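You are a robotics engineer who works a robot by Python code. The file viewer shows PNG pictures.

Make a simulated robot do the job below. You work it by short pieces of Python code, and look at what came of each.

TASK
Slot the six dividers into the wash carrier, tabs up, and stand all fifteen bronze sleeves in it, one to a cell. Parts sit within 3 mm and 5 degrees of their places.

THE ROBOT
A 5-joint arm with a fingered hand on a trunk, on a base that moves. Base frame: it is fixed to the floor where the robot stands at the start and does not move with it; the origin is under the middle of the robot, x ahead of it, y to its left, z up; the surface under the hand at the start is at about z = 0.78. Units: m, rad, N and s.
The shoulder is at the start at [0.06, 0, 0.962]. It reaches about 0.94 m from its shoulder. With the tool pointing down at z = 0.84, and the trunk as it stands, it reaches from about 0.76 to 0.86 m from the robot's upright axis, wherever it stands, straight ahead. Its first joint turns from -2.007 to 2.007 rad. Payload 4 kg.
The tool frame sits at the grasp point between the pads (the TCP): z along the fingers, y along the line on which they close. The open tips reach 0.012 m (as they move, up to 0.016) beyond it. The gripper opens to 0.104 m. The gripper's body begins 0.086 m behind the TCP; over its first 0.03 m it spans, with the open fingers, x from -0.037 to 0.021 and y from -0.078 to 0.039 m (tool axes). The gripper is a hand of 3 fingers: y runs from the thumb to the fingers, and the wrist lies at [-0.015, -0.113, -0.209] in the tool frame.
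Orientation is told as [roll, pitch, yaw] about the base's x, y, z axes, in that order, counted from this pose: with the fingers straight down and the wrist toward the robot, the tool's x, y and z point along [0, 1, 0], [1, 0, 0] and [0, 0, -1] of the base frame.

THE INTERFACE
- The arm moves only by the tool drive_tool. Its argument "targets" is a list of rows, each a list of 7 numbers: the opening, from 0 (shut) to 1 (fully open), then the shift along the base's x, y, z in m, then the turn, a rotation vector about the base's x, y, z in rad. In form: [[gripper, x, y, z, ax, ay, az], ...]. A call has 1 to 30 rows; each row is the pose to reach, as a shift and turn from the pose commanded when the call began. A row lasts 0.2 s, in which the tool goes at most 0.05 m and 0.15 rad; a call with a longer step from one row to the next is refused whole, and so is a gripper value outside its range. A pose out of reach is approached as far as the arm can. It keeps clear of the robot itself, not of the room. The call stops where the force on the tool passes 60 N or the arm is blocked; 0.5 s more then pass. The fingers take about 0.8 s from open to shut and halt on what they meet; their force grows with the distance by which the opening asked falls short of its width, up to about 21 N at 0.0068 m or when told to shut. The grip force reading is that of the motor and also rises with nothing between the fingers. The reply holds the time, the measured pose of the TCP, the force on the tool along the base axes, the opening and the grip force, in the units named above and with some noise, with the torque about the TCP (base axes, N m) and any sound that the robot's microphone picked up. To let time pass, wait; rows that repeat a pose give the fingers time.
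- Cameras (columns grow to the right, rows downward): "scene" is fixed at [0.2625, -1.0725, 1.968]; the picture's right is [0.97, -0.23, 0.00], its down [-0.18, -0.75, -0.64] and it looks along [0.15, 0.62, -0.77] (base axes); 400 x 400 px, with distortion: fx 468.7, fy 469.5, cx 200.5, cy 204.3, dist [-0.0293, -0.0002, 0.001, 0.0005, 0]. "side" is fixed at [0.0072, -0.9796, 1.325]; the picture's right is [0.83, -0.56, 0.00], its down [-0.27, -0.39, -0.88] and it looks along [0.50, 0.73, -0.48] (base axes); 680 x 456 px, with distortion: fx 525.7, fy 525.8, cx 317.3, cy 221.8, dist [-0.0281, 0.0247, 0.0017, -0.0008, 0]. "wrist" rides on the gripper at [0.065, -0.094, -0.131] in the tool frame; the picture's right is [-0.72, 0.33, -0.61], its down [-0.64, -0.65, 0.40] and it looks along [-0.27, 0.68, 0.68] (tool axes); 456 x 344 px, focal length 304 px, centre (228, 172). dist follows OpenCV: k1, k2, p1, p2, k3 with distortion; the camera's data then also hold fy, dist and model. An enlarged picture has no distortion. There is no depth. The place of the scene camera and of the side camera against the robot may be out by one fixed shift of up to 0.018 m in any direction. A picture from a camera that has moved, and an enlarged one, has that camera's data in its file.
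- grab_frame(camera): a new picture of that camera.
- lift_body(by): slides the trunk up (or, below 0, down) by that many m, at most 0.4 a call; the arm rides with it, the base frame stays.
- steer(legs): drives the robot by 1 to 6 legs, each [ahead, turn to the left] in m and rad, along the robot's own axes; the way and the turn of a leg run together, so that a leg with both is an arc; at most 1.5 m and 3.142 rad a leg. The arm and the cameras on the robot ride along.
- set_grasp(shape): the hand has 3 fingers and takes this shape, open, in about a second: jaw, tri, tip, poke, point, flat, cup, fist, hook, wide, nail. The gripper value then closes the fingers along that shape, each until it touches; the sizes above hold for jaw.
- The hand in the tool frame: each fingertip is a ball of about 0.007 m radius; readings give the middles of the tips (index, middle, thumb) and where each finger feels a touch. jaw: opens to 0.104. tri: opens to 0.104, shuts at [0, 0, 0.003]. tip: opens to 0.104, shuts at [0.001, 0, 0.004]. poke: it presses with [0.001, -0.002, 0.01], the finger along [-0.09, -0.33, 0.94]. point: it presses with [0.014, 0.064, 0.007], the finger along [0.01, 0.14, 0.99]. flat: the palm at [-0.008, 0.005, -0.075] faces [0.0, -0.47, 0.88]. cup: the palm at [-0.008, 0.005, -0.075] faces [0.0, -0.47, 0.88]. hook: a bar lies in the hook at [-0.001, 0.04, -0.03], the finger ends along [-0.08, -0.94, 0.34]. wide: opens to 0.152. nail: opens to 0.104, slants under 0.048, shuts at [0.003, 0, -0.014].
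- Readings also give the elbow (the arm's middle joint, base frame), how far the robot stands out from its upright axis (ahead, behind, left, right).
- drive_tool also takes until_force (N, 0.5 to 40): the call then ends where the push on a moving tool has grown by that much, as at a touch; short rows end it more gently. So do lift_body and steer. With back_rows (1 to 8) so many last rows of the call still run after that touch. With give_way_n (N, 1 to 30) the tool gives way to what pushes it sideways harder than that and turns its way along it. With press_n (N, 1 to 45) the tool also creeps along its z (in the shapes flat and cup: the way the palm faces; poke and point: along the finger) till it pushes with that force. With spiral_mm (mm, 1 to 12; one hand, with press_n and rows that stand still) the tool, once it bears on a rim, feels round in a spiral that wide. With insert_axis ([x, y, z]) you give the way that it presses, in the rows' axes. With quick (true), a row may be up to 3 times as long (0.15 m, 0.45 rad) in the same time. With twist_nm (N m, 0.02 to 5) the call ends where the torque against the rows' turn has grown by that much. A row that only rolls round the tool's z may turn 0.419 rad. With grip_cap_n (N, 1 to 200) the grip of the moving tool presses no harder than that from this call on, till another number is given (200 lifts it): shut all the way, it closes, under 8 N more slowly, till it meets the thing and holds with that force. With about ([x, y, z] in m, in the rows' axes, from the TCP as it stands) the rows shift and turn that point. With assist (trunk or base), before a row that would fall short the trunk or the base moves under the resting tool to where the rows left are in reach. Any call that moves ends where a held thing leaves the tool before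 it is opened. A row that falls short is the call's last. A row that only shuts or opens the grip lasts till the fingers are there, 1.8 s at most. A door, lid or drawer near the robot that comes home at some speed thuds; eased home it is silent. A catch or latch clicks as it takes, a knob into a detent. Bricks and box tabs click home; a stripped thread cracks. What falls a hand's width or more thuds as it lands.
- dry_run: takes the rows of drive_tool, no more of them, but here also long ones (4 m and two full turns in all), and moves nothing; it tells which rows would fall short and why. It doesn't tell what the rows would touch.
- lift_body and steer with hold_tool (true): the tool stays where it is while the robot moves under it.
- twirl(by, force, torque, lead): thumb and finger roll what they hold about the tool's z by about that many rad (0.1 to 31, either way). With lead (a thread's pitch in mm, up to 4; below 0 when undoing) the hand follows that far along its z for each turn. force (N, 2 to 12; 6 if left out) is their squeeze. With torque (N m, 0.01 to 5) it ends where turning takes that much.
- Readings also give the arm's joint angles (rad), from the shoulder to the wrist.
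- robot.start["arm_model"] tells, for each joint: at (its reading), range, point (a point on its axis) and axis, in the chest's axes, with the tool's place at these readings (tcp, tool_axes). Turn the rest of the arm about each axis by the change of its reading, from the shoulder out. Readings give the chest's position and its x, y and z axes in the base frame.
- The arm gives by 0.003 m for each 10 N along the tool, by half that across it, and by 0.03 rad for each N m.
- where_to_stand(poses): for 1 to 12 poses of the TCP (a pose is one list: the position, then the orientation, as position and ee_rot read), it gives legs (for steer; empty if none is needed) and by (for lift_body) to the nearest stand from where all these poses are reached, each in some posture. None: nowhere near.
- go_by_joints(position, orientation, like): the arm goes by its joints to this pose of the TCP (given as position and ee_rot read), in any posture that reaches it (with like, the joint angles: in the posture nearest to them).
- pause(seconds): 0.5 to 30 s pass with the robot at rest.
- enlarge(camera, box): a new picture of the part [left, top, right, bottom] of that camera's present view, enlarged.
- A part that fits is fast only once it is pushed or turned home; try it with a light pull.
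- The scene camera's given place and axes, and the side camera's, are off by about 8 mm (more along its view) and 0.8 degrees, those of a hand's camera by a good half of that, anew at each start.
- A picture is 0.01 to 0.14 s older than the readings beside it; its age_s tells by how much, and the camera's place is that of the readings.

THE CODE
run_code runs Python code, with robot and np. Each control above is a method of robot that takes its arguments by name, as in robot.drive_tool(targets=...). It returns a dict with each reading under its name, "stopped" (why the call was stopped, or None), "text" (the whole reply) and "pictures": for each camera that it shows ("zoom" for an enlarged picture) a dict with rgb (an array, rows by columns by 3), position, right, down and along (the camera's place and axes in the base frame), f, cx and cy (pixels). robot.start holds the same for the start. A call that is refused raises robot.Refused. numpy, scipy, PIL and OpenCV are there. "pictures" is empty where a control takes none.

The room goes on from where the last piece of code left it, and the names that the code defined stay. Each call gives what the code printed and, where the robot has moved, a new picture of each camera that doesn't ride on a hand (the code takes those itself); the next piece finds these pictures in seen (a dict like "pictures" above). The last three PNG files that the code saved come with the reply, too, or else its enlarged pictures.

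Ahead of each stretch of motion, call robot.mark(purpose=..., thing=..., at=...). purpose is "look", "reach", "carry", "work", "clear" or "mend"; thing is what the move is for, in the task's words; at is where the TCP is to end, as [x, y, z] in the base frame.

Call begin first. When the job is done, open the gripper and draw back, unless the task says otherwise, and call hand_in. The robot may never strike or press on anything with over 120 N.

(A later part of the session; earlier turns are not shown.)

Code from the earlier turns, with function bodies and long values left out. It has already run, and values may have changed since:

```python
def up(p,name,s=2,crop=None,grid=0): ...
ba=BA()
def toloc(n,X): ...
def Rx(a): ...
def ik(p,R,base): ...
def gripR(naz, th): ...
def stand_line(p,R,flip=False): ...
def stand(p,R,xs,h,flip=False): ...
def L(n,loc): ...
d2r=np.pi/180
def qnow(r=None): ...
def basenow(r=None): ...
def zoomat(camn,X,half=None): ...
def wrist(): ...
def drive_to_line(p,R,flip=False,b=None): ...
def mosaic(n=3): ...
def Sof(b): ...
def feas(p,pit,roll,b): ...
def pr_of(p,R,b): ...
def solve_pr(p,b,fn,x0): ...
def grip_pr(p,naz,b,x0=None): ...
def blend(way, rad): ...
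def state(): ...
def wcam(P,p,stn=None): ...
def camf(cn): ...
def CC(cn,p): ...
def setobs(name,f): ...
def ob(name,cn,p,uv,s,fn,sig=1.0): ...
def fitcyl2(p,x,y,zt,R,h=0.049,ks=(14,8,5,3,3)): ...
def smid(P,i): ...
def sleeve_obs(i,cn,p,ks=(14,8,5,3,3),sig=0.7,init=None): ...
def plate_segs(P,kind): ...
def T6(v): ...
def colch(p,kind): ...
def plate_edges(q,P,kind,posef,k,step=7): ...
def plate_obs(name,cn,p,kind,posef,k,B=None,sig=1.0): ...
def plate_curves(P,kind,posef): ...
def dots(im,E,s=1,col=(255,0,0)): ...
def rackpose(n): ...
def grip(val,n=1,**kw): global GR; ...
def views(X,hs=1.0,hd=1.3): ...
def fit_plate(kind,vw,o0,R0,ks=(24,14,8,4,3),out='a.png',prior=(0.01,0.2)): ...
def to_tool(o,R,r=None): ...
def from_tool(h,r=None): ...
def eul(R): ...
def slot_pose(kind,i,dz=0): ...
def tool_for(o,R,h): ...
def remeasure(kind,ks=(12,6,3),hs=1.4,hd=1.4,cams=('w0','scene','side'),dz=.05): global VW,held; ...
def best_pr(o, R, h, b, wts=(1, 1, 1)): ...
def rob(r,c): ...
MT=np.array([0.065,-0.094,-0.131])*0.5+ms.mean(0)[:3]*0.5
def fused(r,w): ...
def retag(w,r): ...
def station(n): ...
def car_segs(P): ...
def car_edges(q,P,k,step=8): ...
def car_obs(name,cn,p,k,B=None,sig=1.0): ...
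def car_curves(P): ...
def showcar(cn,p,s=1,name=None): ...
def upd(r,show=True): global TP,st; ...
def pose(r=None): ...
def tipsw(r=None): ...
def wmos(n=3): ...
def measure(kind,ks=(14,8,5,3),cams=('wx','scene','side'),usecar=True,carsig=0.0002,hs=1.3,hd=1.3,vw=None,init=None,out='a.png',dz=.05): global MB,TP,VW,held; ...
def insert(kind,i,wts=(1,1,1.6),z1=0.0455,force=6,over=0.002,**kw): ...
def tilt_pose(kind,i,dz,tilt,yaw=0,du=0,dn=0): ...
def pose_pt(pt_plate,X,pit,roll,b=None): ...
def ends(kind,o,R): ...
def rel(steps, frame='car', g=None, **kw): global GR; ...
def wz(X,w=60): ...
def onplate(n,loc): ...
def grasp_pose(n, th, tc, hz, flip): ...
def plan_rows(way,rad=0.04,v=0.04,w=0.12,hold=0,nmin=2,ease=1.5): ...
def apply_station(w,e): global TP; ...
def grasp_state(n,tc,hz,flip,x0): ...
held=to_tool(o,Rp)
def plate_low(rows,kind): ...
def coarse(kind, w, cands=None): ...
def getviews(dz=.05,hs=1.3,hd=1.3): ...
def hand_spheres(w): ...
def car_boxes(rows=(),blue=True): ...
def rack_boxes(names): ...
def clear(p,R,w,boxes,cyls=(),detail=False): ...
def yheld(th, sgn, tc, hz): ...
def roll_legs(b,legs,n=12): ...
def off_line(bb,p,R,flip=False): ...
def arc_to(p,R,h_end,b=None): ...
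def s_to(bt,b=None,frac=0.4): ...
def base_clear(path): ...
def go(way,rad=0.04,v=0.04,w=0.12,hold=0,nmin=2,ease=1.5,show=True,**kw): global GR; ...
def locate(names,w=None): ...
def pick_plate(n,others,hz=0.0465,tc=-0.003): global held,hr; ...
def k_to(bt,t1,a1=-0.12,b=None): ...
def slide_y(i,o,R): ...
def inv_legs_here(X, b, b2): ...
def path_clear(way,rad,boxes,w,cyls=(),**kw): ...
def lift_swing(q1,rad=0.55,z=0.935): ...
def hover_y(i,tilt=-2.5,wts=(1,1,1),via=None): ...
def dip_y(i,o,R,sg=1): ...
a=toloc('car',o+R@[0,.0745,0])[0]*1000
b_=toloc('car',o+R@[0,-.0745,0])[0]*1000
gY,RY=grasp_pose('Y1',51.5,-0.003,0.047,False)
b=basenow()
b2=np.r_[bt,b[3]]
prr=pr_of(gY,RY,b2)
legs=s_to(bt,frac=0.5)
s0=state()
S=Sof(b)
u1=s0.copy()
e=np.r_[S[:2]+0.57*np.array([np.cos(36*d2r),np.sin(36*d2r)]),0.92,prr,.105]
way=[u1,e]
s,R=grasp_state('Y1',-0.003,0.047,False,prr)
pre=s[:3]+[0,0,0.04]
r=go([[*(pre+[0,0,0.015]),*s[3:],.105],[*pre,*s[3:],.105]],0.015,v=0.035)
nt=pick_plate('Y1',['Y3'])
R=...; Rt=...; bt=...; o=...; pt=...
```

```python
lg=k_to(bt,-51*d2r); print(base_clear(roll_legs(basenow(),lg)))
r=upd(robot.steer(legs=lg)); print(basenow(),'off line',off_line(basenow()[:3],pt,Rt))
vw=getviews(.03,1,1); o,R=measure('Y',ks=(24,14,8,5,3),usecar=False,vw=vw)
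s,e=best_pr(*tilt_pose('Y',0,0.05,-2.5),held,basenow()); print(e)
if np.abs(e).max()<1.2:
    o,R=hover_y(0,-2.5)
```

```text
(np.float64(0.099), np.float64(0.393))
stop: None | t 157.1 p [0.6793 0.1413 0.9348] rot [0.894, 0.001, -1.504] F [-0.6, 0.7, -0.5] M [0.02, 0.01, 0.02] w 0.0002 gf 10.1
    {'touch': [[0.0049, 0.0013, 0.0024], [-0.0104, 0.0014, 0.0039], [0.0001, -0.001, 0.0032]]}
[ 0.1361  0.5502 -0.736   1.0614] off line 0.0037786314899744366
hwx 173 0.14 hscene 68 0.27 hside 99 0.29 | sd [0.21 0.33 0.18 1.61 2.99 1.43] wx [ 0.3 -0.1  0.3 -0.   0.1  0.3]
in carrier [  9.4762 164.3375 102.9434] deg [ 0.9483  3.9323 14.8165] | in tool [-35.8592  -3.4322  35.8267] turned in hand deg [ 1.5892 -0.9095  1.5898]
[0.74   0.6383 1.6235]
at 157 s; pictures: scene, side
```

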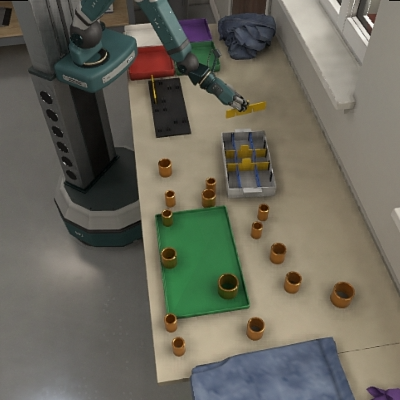

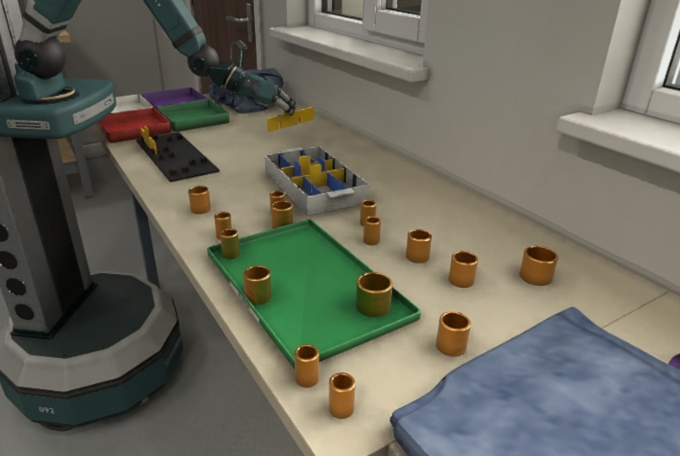

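```python
for t in(1.5,2.0,2.5): print(t,best_pr(*tilt_pose('Y',0,0.05,t),held,basenow())[1])
pt,Rt=tool_for(*tilt_pose('Y',0,0.0,2.3),held); c=clear(pt,Rt,11,car_boxes([1,2])); print(c)
if c[0]>4:
    o,R=hover_y(0,2.3)
    o,R=dip_y(0,o,R,-1)
```

```text
1.5 [0.1409 0.143  0.3336]
2.0 [0.075  0.0777 0.1793]
2.5 [0.011  0.0116 0.0266]
(np.float64(10.4), 'blue', 'middle1')
turn error [0.0364 0.0381 0.0875]
lowest [[0.662, 0.057, 0.93, 0.877], [0.653, 0.015, 0.927, 0.874], [0.644, -0.028, 0.924, 0.871], [0.635, -0.07, 0.921, 0.868], [0.632, -0.084, 0.896, 0.842], [0.632, -0.084, 0.885, 0.831]]
stop: None | t 159.1 p [ 0.6314 -0.0828  0.8856] rot [0.915, -0.064, -1.756] F [-0.1, -0.3, -0.5] M [-0.02, 0.0, 0.03] w 0.0001 gf 9.6
    {'touch': [[0.0053, 0.0017, 0.0028], [-0.011, 0.0011, 0.0041], [-0.0006, -0.0018, 0.0027]]}
    rows 8 margin 0.50 err mm [-0.1055  0.9706  0.7584] pitch/roll err [ 0.0034 -0.0028] chest z 1.0614
hwx 151 0.23 cwx 110 0.32 hscene 48 0.44 cscene 90 0.21 hside 65 0.39 cside 103 0.46 | sd [0.13 0.18 0.11 1.61 3.07 1.44] wx [ 1.5 -0.5 -0.2 -0.5 -0.5  0.4]
carrier moved [-0.1133  0.0225  0.0415]
in carrier [  0.9003 -67.7641  54.2324] deg [ 0.5828  1.2109 -0.3735] | in tool [-35.9617  -5.0566  34.0684] turned in hand deg [-1.5432  1.1416 -0.6855]
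   +end bottom [ 75.4125 -68.2659  54.9903]   -end bottom [-73.6119 -67.2622  53.4746]   +end top [ 75.0414 -69.0242  90.9804]   -end top [-73.983  -68.0206  89.4647]
dip -0.40583979104530954 -1.2558397910453039 -2.661212818084607 -7.690076098328738
stop: None | t 160.4 p [ 0.6292 -0.0869  0.8765] rot [0.915, -0.066, -1.762] F [0.7, 0.0, 0.5] M [0.02, 0.03, 0.02] w 0.0001 gf 9.7
    {'touch': [[0.0055, 0.0019, 0.0033], [-0.0111, 0.0013, 0.0027], [-0.0004, -0.0017, 0.003]]}
hwx 163 0.20 cwx 115 0.32 hscene 50 0.29 cscene 81 0.20 hside 56 0.25 cside 123 0.38 | sd [0.13 0.18 0.11 1.51 3.14 1.45] wx [ 1.5  0.4  0.  -0.1 -0.4  0.5]
carrier moved [-0.0374 -0.0503 -0.1375]
in carrier [ -0.7577 -71.2824  45.23  ] deg [ 0.5273  1.2598 -0.5763] | in tool [-35.9752  -5.0178  34.148 ] turned in hand deg [-0.0314  0.115   0.0007]
   +end bottom [ 73.7529 -72.047   45.9157]   -end bottom [-75.2684 -70.5178  44.5444]   +end top [ 73.4137 -72.8351  81.9055]   -end top [-75.6077 -71.3059  80.5341]
at 160 s; pictures: scene, side
```

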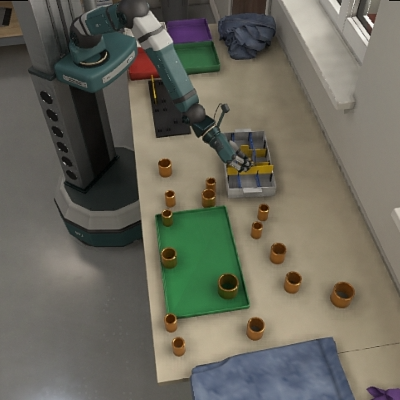

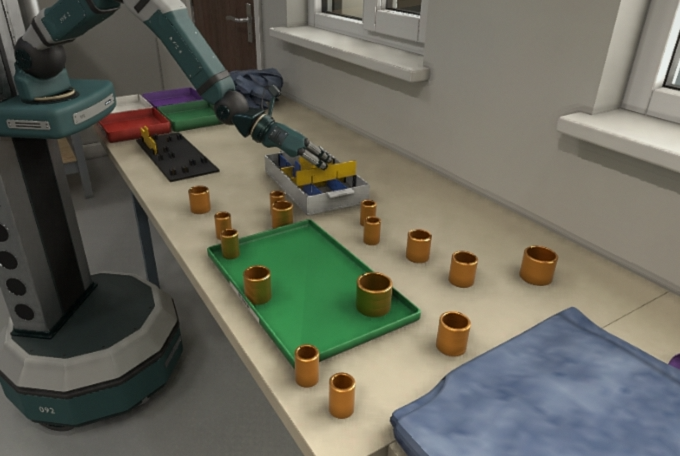

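```python
def slide_y(i,o,R,centre=False):
    c=toloc('car',o)[0]*1000; pin=toloc('car',o+R@[0,0,.047])[0]*1000; gy=ba.v['gy'][i]*1000
    dy0=gy-c[1]; dy1=gy-pin[1]; dx0=-c[0] if centre else 0; dx1=-pin[0]; D=c[2]-5+0.6; zs=([0.3] if centre else [])+[3,7,11,16,21,26,31,D-5,D-2,D]
    steps=[[dx0+(dx1-dx0)*max(z-7,0)/(D-7),dy0+(dy1-dy0)*max(z-7,0)/(D-7),-z] for z in zs]; print(np.round(steps[0],1),np.round(steps[-1],1))
    r=rel(steps,until_force=6)
    o,R=measure('Y',carsig=0.0002,hs=1.1,hd=1.1,dz=.03); ends('Y',o,R); return o,R
o,R=slide_y(0,o,R,True); up(zoomat('side',o+[0,0,.04]),'b.png',2)
```

```text
[ 0.8  0.9 -0.3] [  1.2   1.9 -40.8]
stop: None | t 162.9 p [ 0.6316 -0.0842  0.8363] rot [0.916, -0.064, -1.76] F [-0.1, 0.7, 2.0] M [-0.02, 0.0, 0.0] w 0.0002 gf 9.9
    {'touch': [[0.0058, 0.0019, 0.0031], [-0.0108, 0.0017, 0.0031], [-0.0009, -0.0026, 0.0036]]}
hwx 110 0.16 cwx 141 0.21 hscene 48 0.31 cscene 81 0.18 hside 27 0.27 cside 132 0.31 | sd [0.14 0.15 0.1  1.4  2.81 1.4 ] wx [ 0.7 -0.9  1.6 -0.6 -0.2 -0. ]
carrier moved [ 0.0595 -0.0983  0.0155]
in carrier [  0.0251 -69.7265   6.7226] deg [ 0.0171  0.958  -0.2211] | in tool [-36.2621  -4.9657  33.7226] turned in hand deg [-0.5964 -0.251   0.2542]
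   +end bottom [ 74.5423 -70.0143   6.7448]   -end bottom [-74.4921 -69.4386   6.7004]   +end top [ 74.5292 -70.6162  42.7398]   -end top [-74.5051 -70.0405  42.6953]
at 163 s; pictures: scene, side, b.png
```

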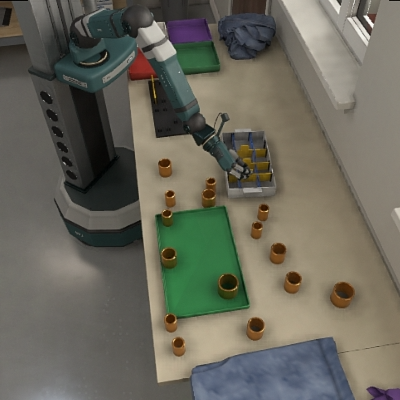

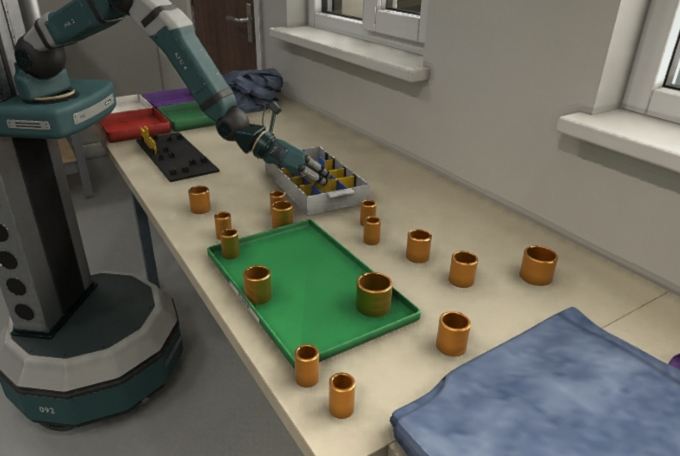

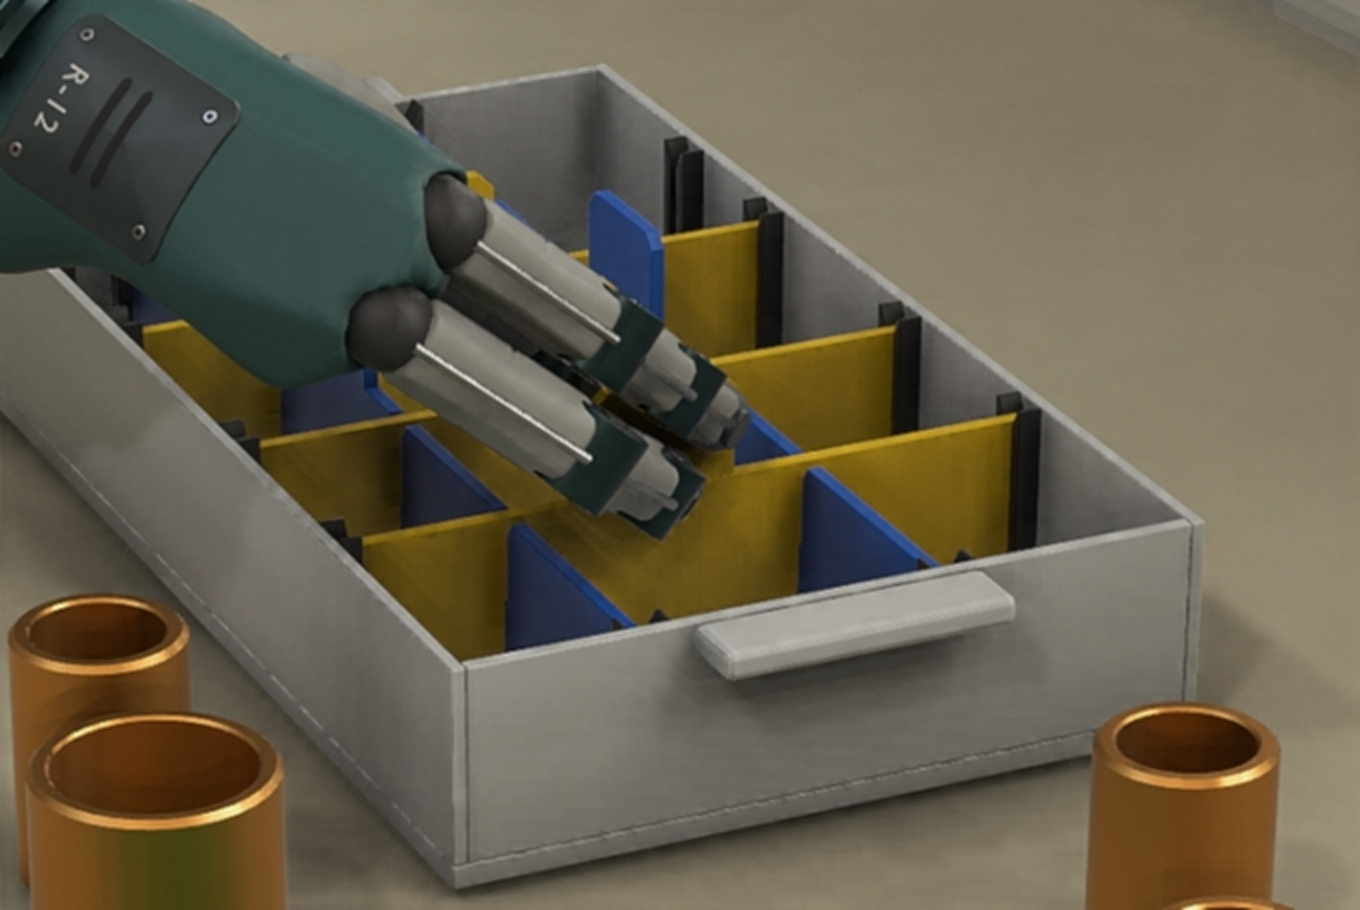

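```python
gY,RY=grasp_pose('Y3',-42,-0.003,0.0465,False); b=basenow(); bt=stand(gY,RY,0.0,-68*d2r); b2=np.r_[bt,b[3]]; prr=pr_of(gY,RY,b2); print(bt,ik(gY,RY,b2),'cam',gY+RY@MT)
legs=s_to(bt,frac=0.4); print(legs,base_clear(roll_legs(b,legs)))
robot.mark(purpose='clear',thing='third yellow divider',at=[float(x) for x in pose()[0]+[0,0,.08]])
r=rel([[0,0,.2],[0,0,.4],[0,0,.6]],g=0.115); assert r['grip_force']<2 and 'touch' not in r
s0=state(); S=Sof(b); u1=s0.copy(); u1[2]+=0.09; e=np.r_[S[:2]+0.56*np.array([np.cos(-25*d2r),np.sin(-25*d2r)]),0.925,prr,.115]
way=[u1,e]; print(path_clear(way,0.04,car_boxes([0,1,2]),11))
robot.mark(purpose='reach',thing='fourth yellow divider',at=[float(x) for x in gY])
r=go(way,0.04,v=0.04,w=0.135)
r=upd(robot.steer(legs=legs)); print(basenow(),off_line(basenow()[:3],gY,RY))
s,R=grasp_state('Y3',-0.003,0.0465,False,prr); print(s,np.arccos(-R[2,2])/d2r); pre=s[:3]+[0,0,0.04]
r=go([[*(pre+[0,0,0.015]),*s[3:],.115],[*pre,*s[3:],.115]],0.015,v=0.035)
locate(['Y3'])
up(zoomat('side',pose()[0],1.5),'b.png',2)
```

```text
[-0.0225  0.9539 -1.1868] (array([-0.3985,  0.6527,  2.0601, -0.5066, -0.9816]), np.float64(-2.0906416815458004e-16), np.True_) cam [0.3138 0.6079 0.8898]
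[[-0.1760375149176852, -0.6488053614779108], [-0.2640562723765278, 0.19743536278932594]] (np.float64(0.106), np.float64(0.421))
stop: None | t 164.2 p [ 0.6315 -0.0842  0.8361] rot [0.916, -0.063, -1.76] F [0.7, 0.4, -0.3] M [0.02, 0.0, 0.0] w 0.0132 gf 0.0
(np.float64(3.3), 'yeltab0', 'index0')
stop: None | t 169.0 p [0.688  0.2735 0.9257] rot [-0.736, 0.002, 0.327] F [0.2, -0.3, -0.5] M [-0.03, -0.03, -0.03] w 0.0134 gf 0.0
    rows 22 margin 0.40 err mm [-0.3591  0.4619  0.7052] pitch/roll err [-0.     -0.0014] chest z 1.0614
stop: None | t 173.2 p [0.3544 0.4638 0.9254] rot [-0.732, -0.001, -0.124] F [0.4, 1.2, 0.7] M [0.02, -0.02, 0.0] w 0.0134 gf 0.0
[-0.021   0.9558 -1.1889  1.0612] -0.002292100497633902
[ 0.3994  0.4667  0.8357  2.2019 -0.9876] 42.37239713394117
stop: None | t 174.5 p [0.3994 0.4667 0.8751] rot [-0.738, 0.002, -0.06] F [0.8, -0.2, -0.5] M [0.03, 0.01, -0.04] w 0.0134 gf 0.0
    rows 4 margin 0.41 err mm [ 0.0665 -0.0538 -0.5862] pitch/roll err [ 0.0026 -0.0014] chest z 1.0612
station [ 0.1137 -0.3213  0.8449  0.0658  0.0384 -0.2554] [('Y3', 116, 0.25)]
at 174 s; pictures: scene, side, a.png, b.png
```

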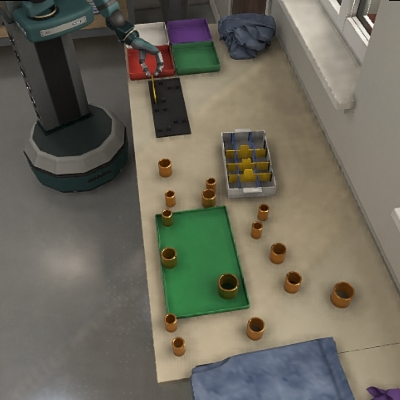

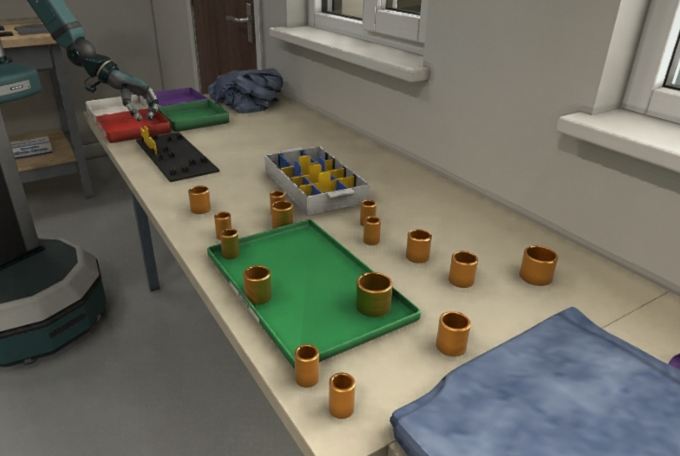

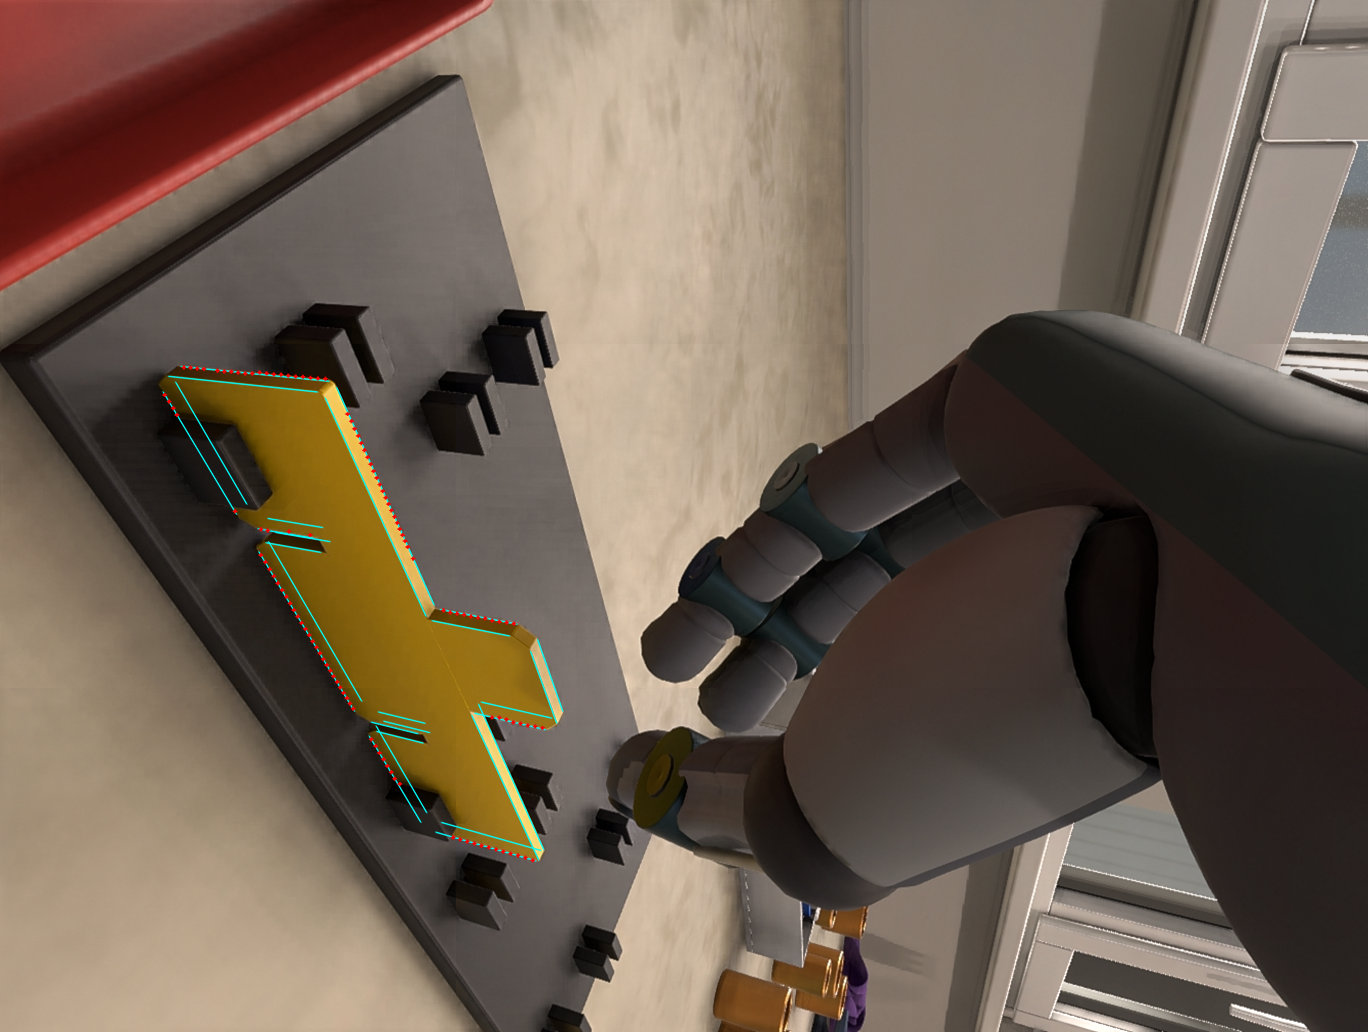

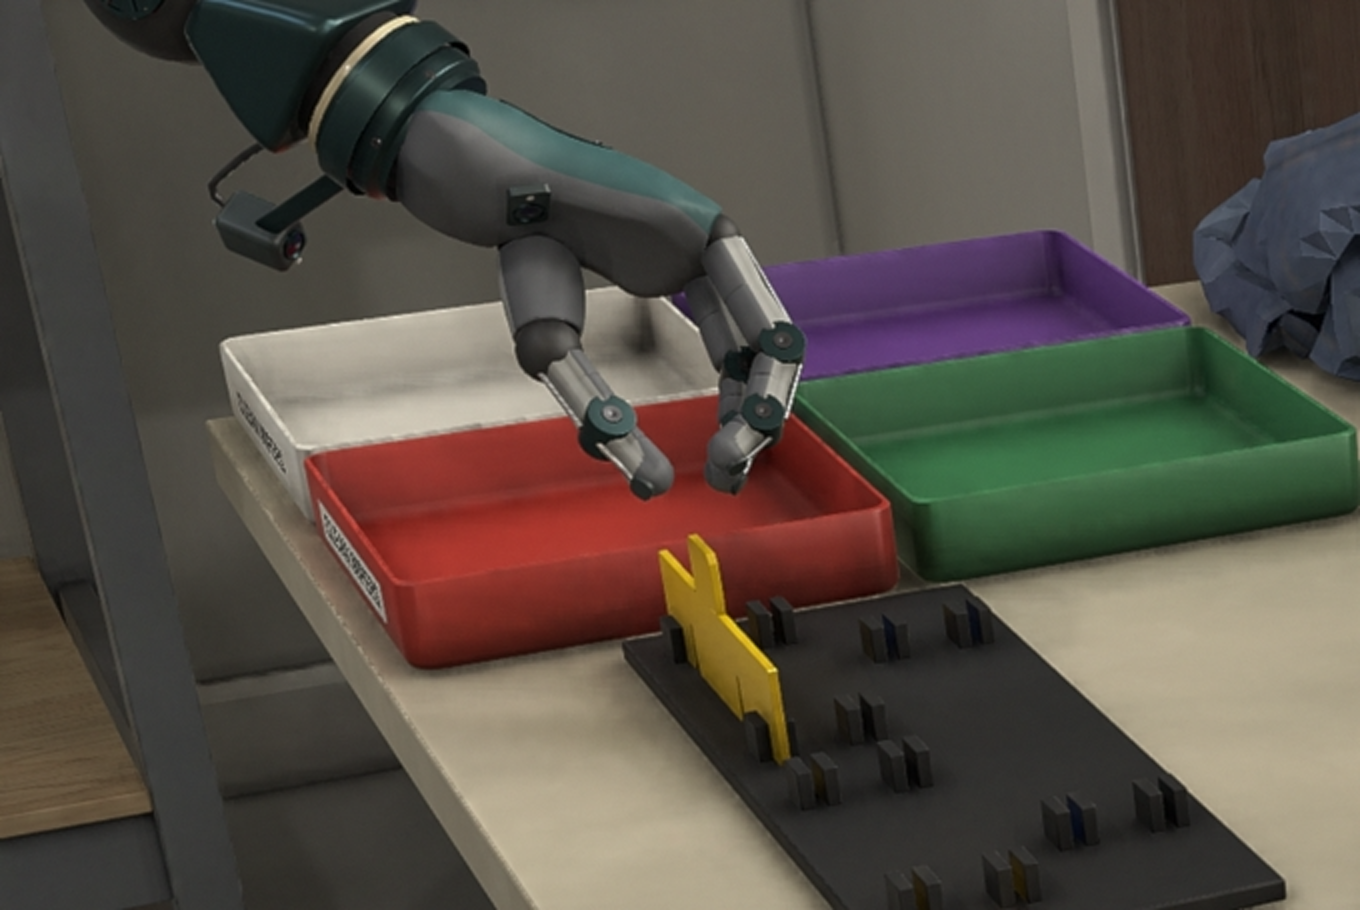

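```python
robot.mark(purpose='reach',thing='fourth yellow divider',at=[float(x) for x in s[:3]])
nt=pick_plate('Y3',[])
if nt==3:
    robot.mark(purpose='carry',thing='fourth yellow divider',at=[float(x) for x in L('car',[-.003,.0825,.056])])
    o,R=lift_swing(-0.95)
    for tl in(-2.5,2.5):
        pt,Rt=tool_for(*tilt_pose('Y',3,0.0,tl),held); print(tl,'psi',stand_line(pt,Rt)[1]/d2r,clear(pt,Rt,10,car_boxes([0,1,2])),'cam z',(pt+Rt@MT)[2])
        pt,Rt=tool_for(*tilt_pose('Y',3,0.05,tl),held); bt=stand(pt,Rt,0.06,-50*d2r); print(bt,ik(pt,Rt,[*bt,1.062]))
        lg=k_to(bt,-26*d2r,0.15); print(np.round(lg,3).tolist(),base_clear(roll_legs(basenow(),lg)))
```

```text
[ 0.3994  0.4667  0.8357  2.2019 -0.9876] clear 
stop: None | t 175.7 p [0.3996 0.4672 0.8347] rot [-0.738, 0.002, -0.06] F [-0.6, -0.6, 0.5] M [-0.02, 0.0, -0.02] w 0.0106 gf 0.0
    rows 4 margin 0.49 err mm [ 0.2256  0.4509 -0.9683] pitch/roll err [ 0.0032 -0.0012] chest z 1.0612
tips in plate frame [[-13.3, -9.5, 38.3], [-11.8, 3.1, 52.0], [13.6, -5.4, 44.2]]
stop: None | t 176.9 p [0.3996 0.4674 0.8349] rot [-0.738, 0.002, -0.06] F [-0.3, 0.3, -0.1] M [-0.02, 0.02, -0.01] w 0.0 gf 9.6
    {'mean force': [0.12, 0.16, 0.33], 'touch': [[0.0056, -0.0005, 0.0052], [-0.0111, 0.0005, 0.004], [-0.0001, -0.003, 0.0021]]}
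    tips [[0.0046, 0.0049, 0.0044], [-0.0121, 0.0049, 0.0042], [0.0002, -0.0091, 0.002]]
tips in plate frame [[-5.1, -8.4, 40.4], [-5.1, 3.8, 51.8], [8.9, -6.7, 45.1]]
stop: None | t 179.8 p [0.5361 0.7695 0.9355] rot [-0.735, 0.001, 0.529] F [0.0, 0.7, -0.8] M [-0.01, 0.01, -0.01] w 0.0 gf 10.0
    {'touch': [[0.0065, -0.0002, 0.004], [-0.0106, -0.001, 0.0033], [-0.0003, -0.0034, 0.0033]]}
    rows 12 margin 0.36 err mm [ 0.3474 -0.2578  0.5115] pitch/roll err [-0.0003  0.0023] chest z 1.0612
coarse (np.float64(6.0), np.float64(0.0), np.float64(-2.0))
hwx 142 0.17 hscene 44 0.32 hside 67 0.22 | sd [0.17 0.43 0.17 1.84 3.76 1.84] wx [-0.4 -0.5  0.2 -0.3 -0.1 -0. ]
in carrier [-237.6114  747.8931  106.655 ] deg [  0.0929  -2.1184 -53.8406] | in tool [26.6351 -3.904  39.7678] turned in hand deg [ 0.0855 -2.1893 -3.4161]
-2.5 psi 44.79331668358666 (np.float64(6.2), 'yeltab2', 'thumb1') cam z 0.8900305077504786
[ 0.0214 -0.4521 -0.8727] (array([-1.6545,  1.109 ,  0.9382,  0.1546, -0.9134]), np.float64(-6.126124853216016e-17), np.True_)
[[0.15, -0.454], [0.985, 0.0], [0.3, 0.77]] (np.float64(0.144), np.float64(0.36))
2.5 psi 42.040328175917935 (np.float64(6.2), 'yeltab2', 'thumb1') cam z 0.8780886789553387
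[ 0.0214 -0.3908 -0.8727] (array([-1.6064,  0.9501,  1.2874, -0.0884, -0.9978]), np.float64(1.2665795013048286e-16), np.True_)
[[0.15, -0.454], [0.935, 0.0], [0.288, 0.77]] (np.float64(0.147), np.float64(0.394))
at 180 s; pictures: scene, side, a.png
```

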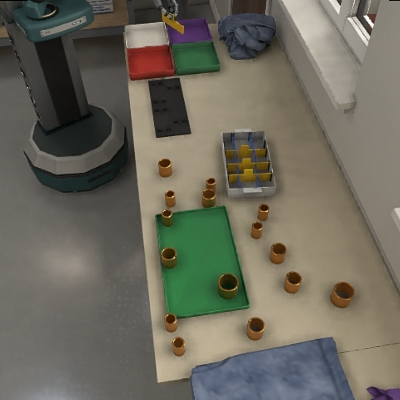

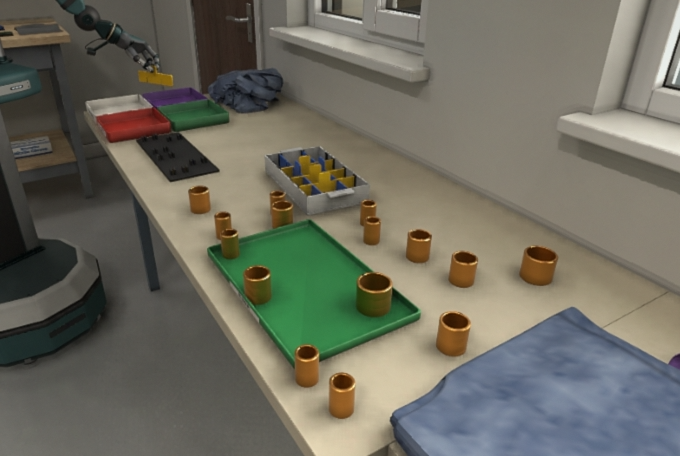

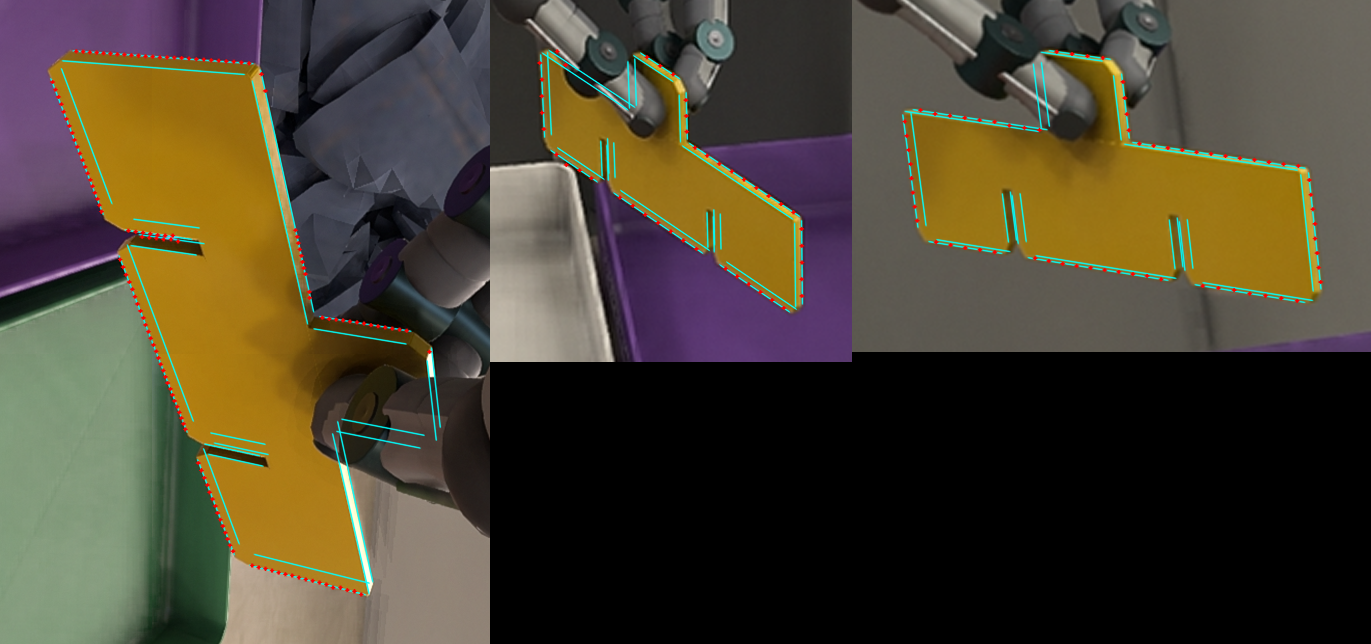

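```python
r=upd(robot.steer(legs=lg)); print(basenow(),'off line',off_line(basenow()[:3],pt,Rt))
vw=getviews(.03,1,1.5); o,R=measure('Y',ks=(24,14,8,5,3),usecar=False,vw=vw)
E={t:best_pr(*tilt_pose('Y',3,0.05,t),held,basenow())[1] for t in(-2.5,-1.5,1.5,2.5)}; print(E)
tl=min(E,key=lambda t:np.abs(E[t]).max()); print(tl)
if np.abs(E[tl]).max()<1.2:
    b=basenow(); S=Sof(b); s0=state(); via=s0.copy(); via[:2]=S[:2]+0.68*np.array([np.cos(22*d2r),np.sin(22*d2r)])
    o,R=hover_y(3,tl,via=via)
```

```text
stop: None | t 188.1 p [ 0.6057 -0.404   0.9365] rot [-0.741, -0.004, 0.839] F [1.3, -0.6, 0.3] M [-0.01, -0.01, -0.02] w 0.0003 gf 10.0
    {'touch': [[0.006, 0.0003, 0.0034], [-0.0116, -0.0004, 0.0036], [0.0005, -0.0031, 0.0027]]}
[ 0.0197 -0.3984 -0.8787  1.0625] off line 0.004451143373502797
hwx 169 0.16 hscene 65 0.35 hside 115 0.26 | sd [0.16 0.18 0.16 1.85 3.25 2.11] wx [ 0.6 -0.7  0.5  0.  -0.2 -0.4]
in carrier [  25.9236 -397.8     107.5553] deg [  0.1999  -2.5255 -35.8877] | in tool [26.8178 -3.6838 40.1673] turned in hand deg [-0.1605 -0.7015  0.2283]
{-2.5: array([ 1.087 , -0.7929, -1.7238]), -1.5: array([ 0.8315, -0.6275, -1.334 ]), 1.5: array([ 0.1163, -0.0972, -0.1935]), 2.5: array([-0.1046,  0.0905,  0.1764])}
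2.5
turn error [-0.1046  0.0905  0.1764]
lowest [[0.672, -0.072, 0.928, 0.879], [0.667, -0.03, 0.925, 0.876], [0.661, 0.012, 0.922, 0.872], [0.656, 0.055, 0.918, 0.868], [0.654, 0.068, 0.893, 0.842], [0.654, 0.068, 0.882, 0.831]]
stop: None | t 191.4 p [0.6534 0.07   0.8809] rot [-0.785, -0.049, 1.468] F [-0.8, -0.3, -0.9] M [0.04, -0.01, 0.0] w 0.0003 gf 9.7
    {'touch': [[0.006, 0.0005, 0.0047], [-0.0109, -0.0001, 0.0031], [-0.0004, -0.003, 0.0027]]}
    rows 14 margin 0.34 err mm [-0.4962  1.7171 -1.1408] pitch/roll err [-0.0025  0.0015] chest z 1.0625
hwx 171 0.19 cwx 79 0.26 hscene 76 0.34 cscene 72 0.23 hside 107 0.26 cside 103 0.41 | sd [0.19 0.28 0.15 1.85 4.43 1.98] wx [ 1.  -0.3 -0.3 -0.3  0.3 -0.5]
carrier moved [0.0932 0.2017 0.3607]
in carrier [ 0.3526 83.1661 51.8882] deg [2.4027 0.2292 0.0104] | in tool [27.0503 -4.5175 39.0414] turned in hand deg [-0.0616  0.0427 -0.098 ]
   +end bottom [74.8048 83.1671 55.0121]   -end bottom [-74.0997  83.1651  48.7643]   +end top [73.2956 83.0229 90.9801]   -end top [-75.6088  83.0209  84.7323]
at 191 s; pictures: scene, side, a.png
```

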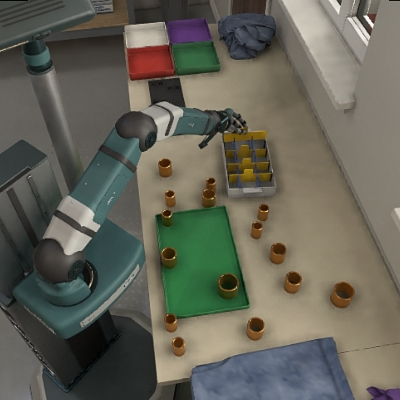

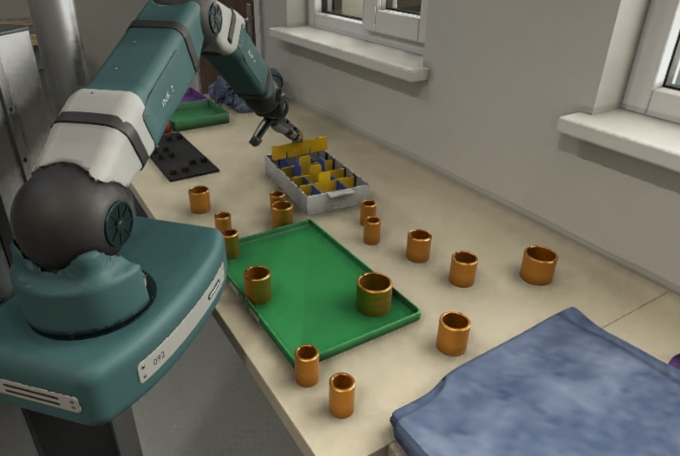

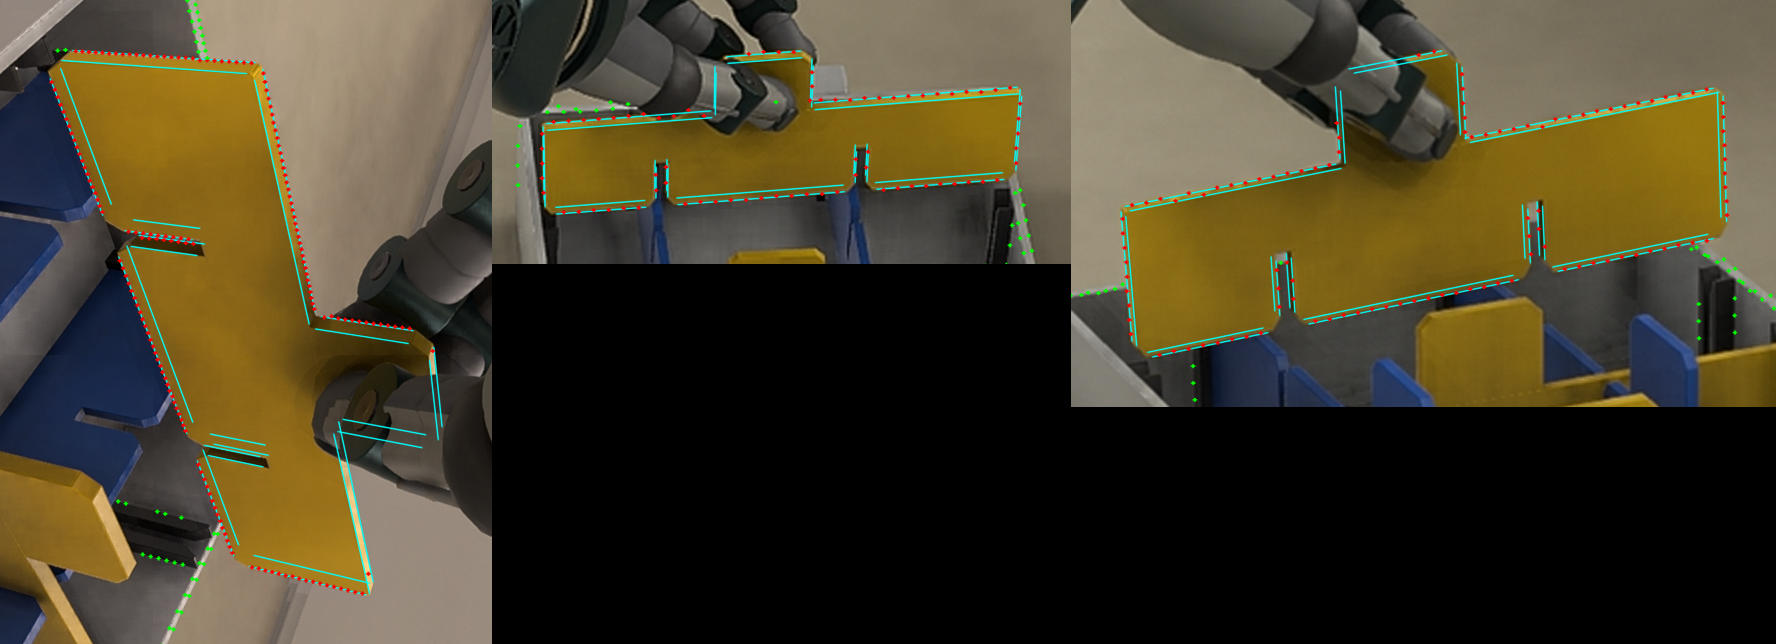

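```python
o,R=dip_y(3,o,R,-1)
a=toloc('car',o+R@[0,.0745,0])[0]*1000; b_=toloc('car',o+R@[0,-.0745,0])[0]*1000
if a[0]<74.8 and b_[2]<44 and abs(a[1]-82.5)<2.2:
    o,R=slide_y(3,o,R); up(zoomat('side',o+[0,0,.04]),'b.png',2)
```

```text
dip 0.08195210238514505 -0.7680478976148493 -0.5506894543540568 -7.711324433037916
stop: None | t 192.5 p [0.6533 0.069  0.8734] rot [-0.785, -0.049, 1.468] F [-0.4, 0.5, 0.0] M [0.03, 0.0, -0.01] w 0.0003 gf 10.4
    {'touch': [[0.0062, 0.0005, 0.0043], [-0.0113, -0.0004, 0.0026], [0.0003, -0.0033, 0.0021]]}
hwx 170 0.18 cwx 75 0.32 hscene 74 0.30 cscene 84 0.28 hside 98 0.35 cside 95 0.38 | sd [0.19 0.27 0.15 1.85 4.26 1.97] wx [ 1.2 -0.3  0.2 -0.1  0.2 -0.4]
carrier moved [0.0639 0.072  0.2489]
in carrier [ 0.6814 82.1792 44.8193] deg [ 2.391   0.212  -0.0692] | in tool [27.0647 -4.4693 39.1551] turned in hand deg [-0.0192 -0.0326 -0.0433]
   +end bottom [75.1342 82.0778 47.9281]   -end bottom [-73.7714  82.2806  41.7106]   +end top [73.6321 81.9465 83.8965]   -end top [-75.2735  82.1494  77.679 ]
at 193 s; pictures: scene, side, a.png
```

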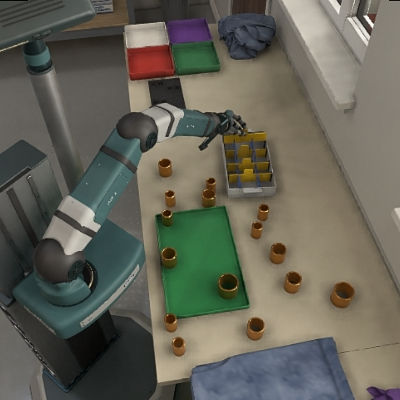

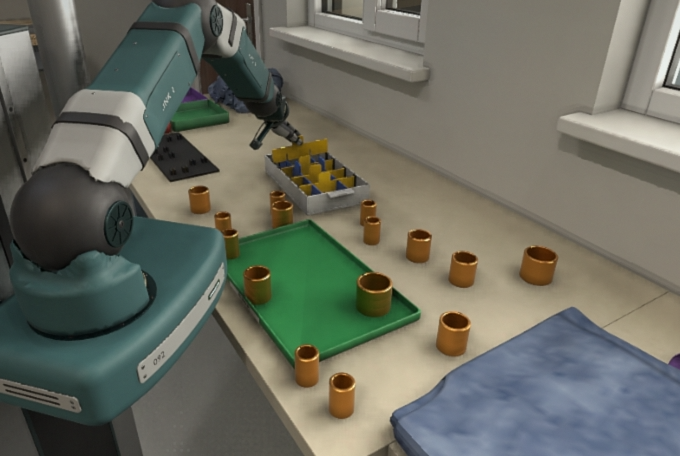

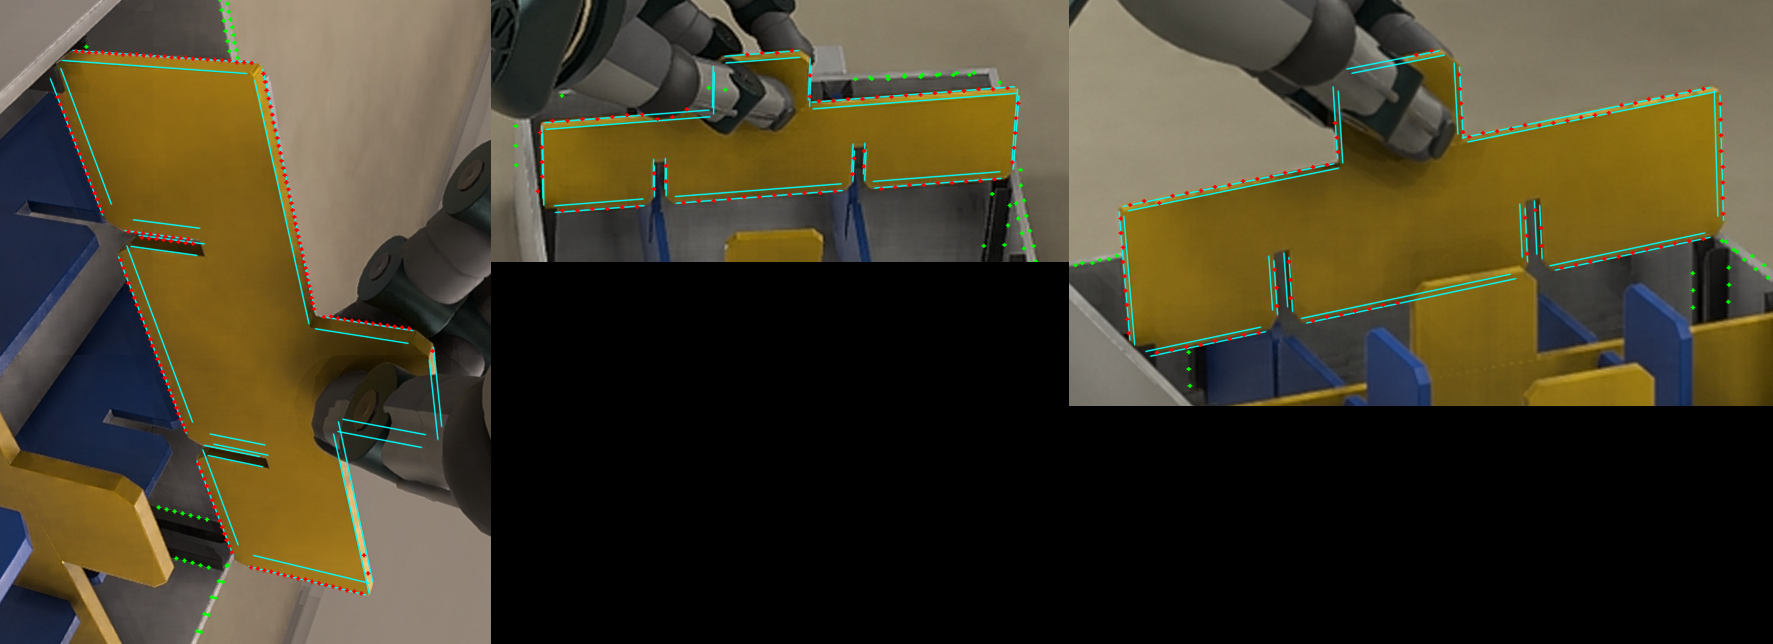

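```python
r=rel([[-1.1,.3,-.3],[-1.1,.3,-3],[-1.0,.3,-7],[-.7,.3,-11],[-.4,.4,-16],[0,.4,-21],[.4,.5,-26],[.8,.5,-31],[1.1,.5,-35],[1.3,.5,-38],[1.3,.5,-40.3]],until_force=6)
o,R=measure('Y',carsig=0.0002,hs=1.1,hd=1.1,dz=.03); ends('Y',o,R); up(zoomat('side',o+[0,0,.04]),'b.png',2)
```

```text
stop: None | t 195.1 p [0.6538 0.0686 0.8343] rot [-0.784, -0.048, 1.468] F [1.6, 0.2, 2.3] M [-0.02, 0.01, 0.01] w 0.0003 gf 9.9
    {'touch': [[0.0059, -0.0007, 0.0035], [-0.0108, -0.0002, 0.0024], [0.0006, -0.0036, 0.0029]]}
hwx 56 0.33 cwx 95 0.32 hscene 31 0.61 cscene 110 0.23 hside 31 0.40 cside 140 0.38 | sd [ 0.26  0.25  0.14  2.56 11.55  4.56] wx [ 1.7  0.9 -0.  -0.1 -0.5  0.2]
carrier moved [-0.0625 -0.0909 -0.1676]
in carrier [-0.2802 81.4949  5.9545] deg [ 0.3964 -1.2898 -1.048 ] | in tool [28.1588 -6.0804 37.4243] turned in hand deg [-2.0205 -1.5294 -0.9492]
   +end bottom [74.2235 80.1436  6.47  ]   -end bottom [-74.784   82.8462   5.4391]   +end top [73.9892 80.9583 42.46  ]   -end top [-75.0182  83.6609  41.4291]
at 195 s; pictures: scene, side, a.png, b.png
```

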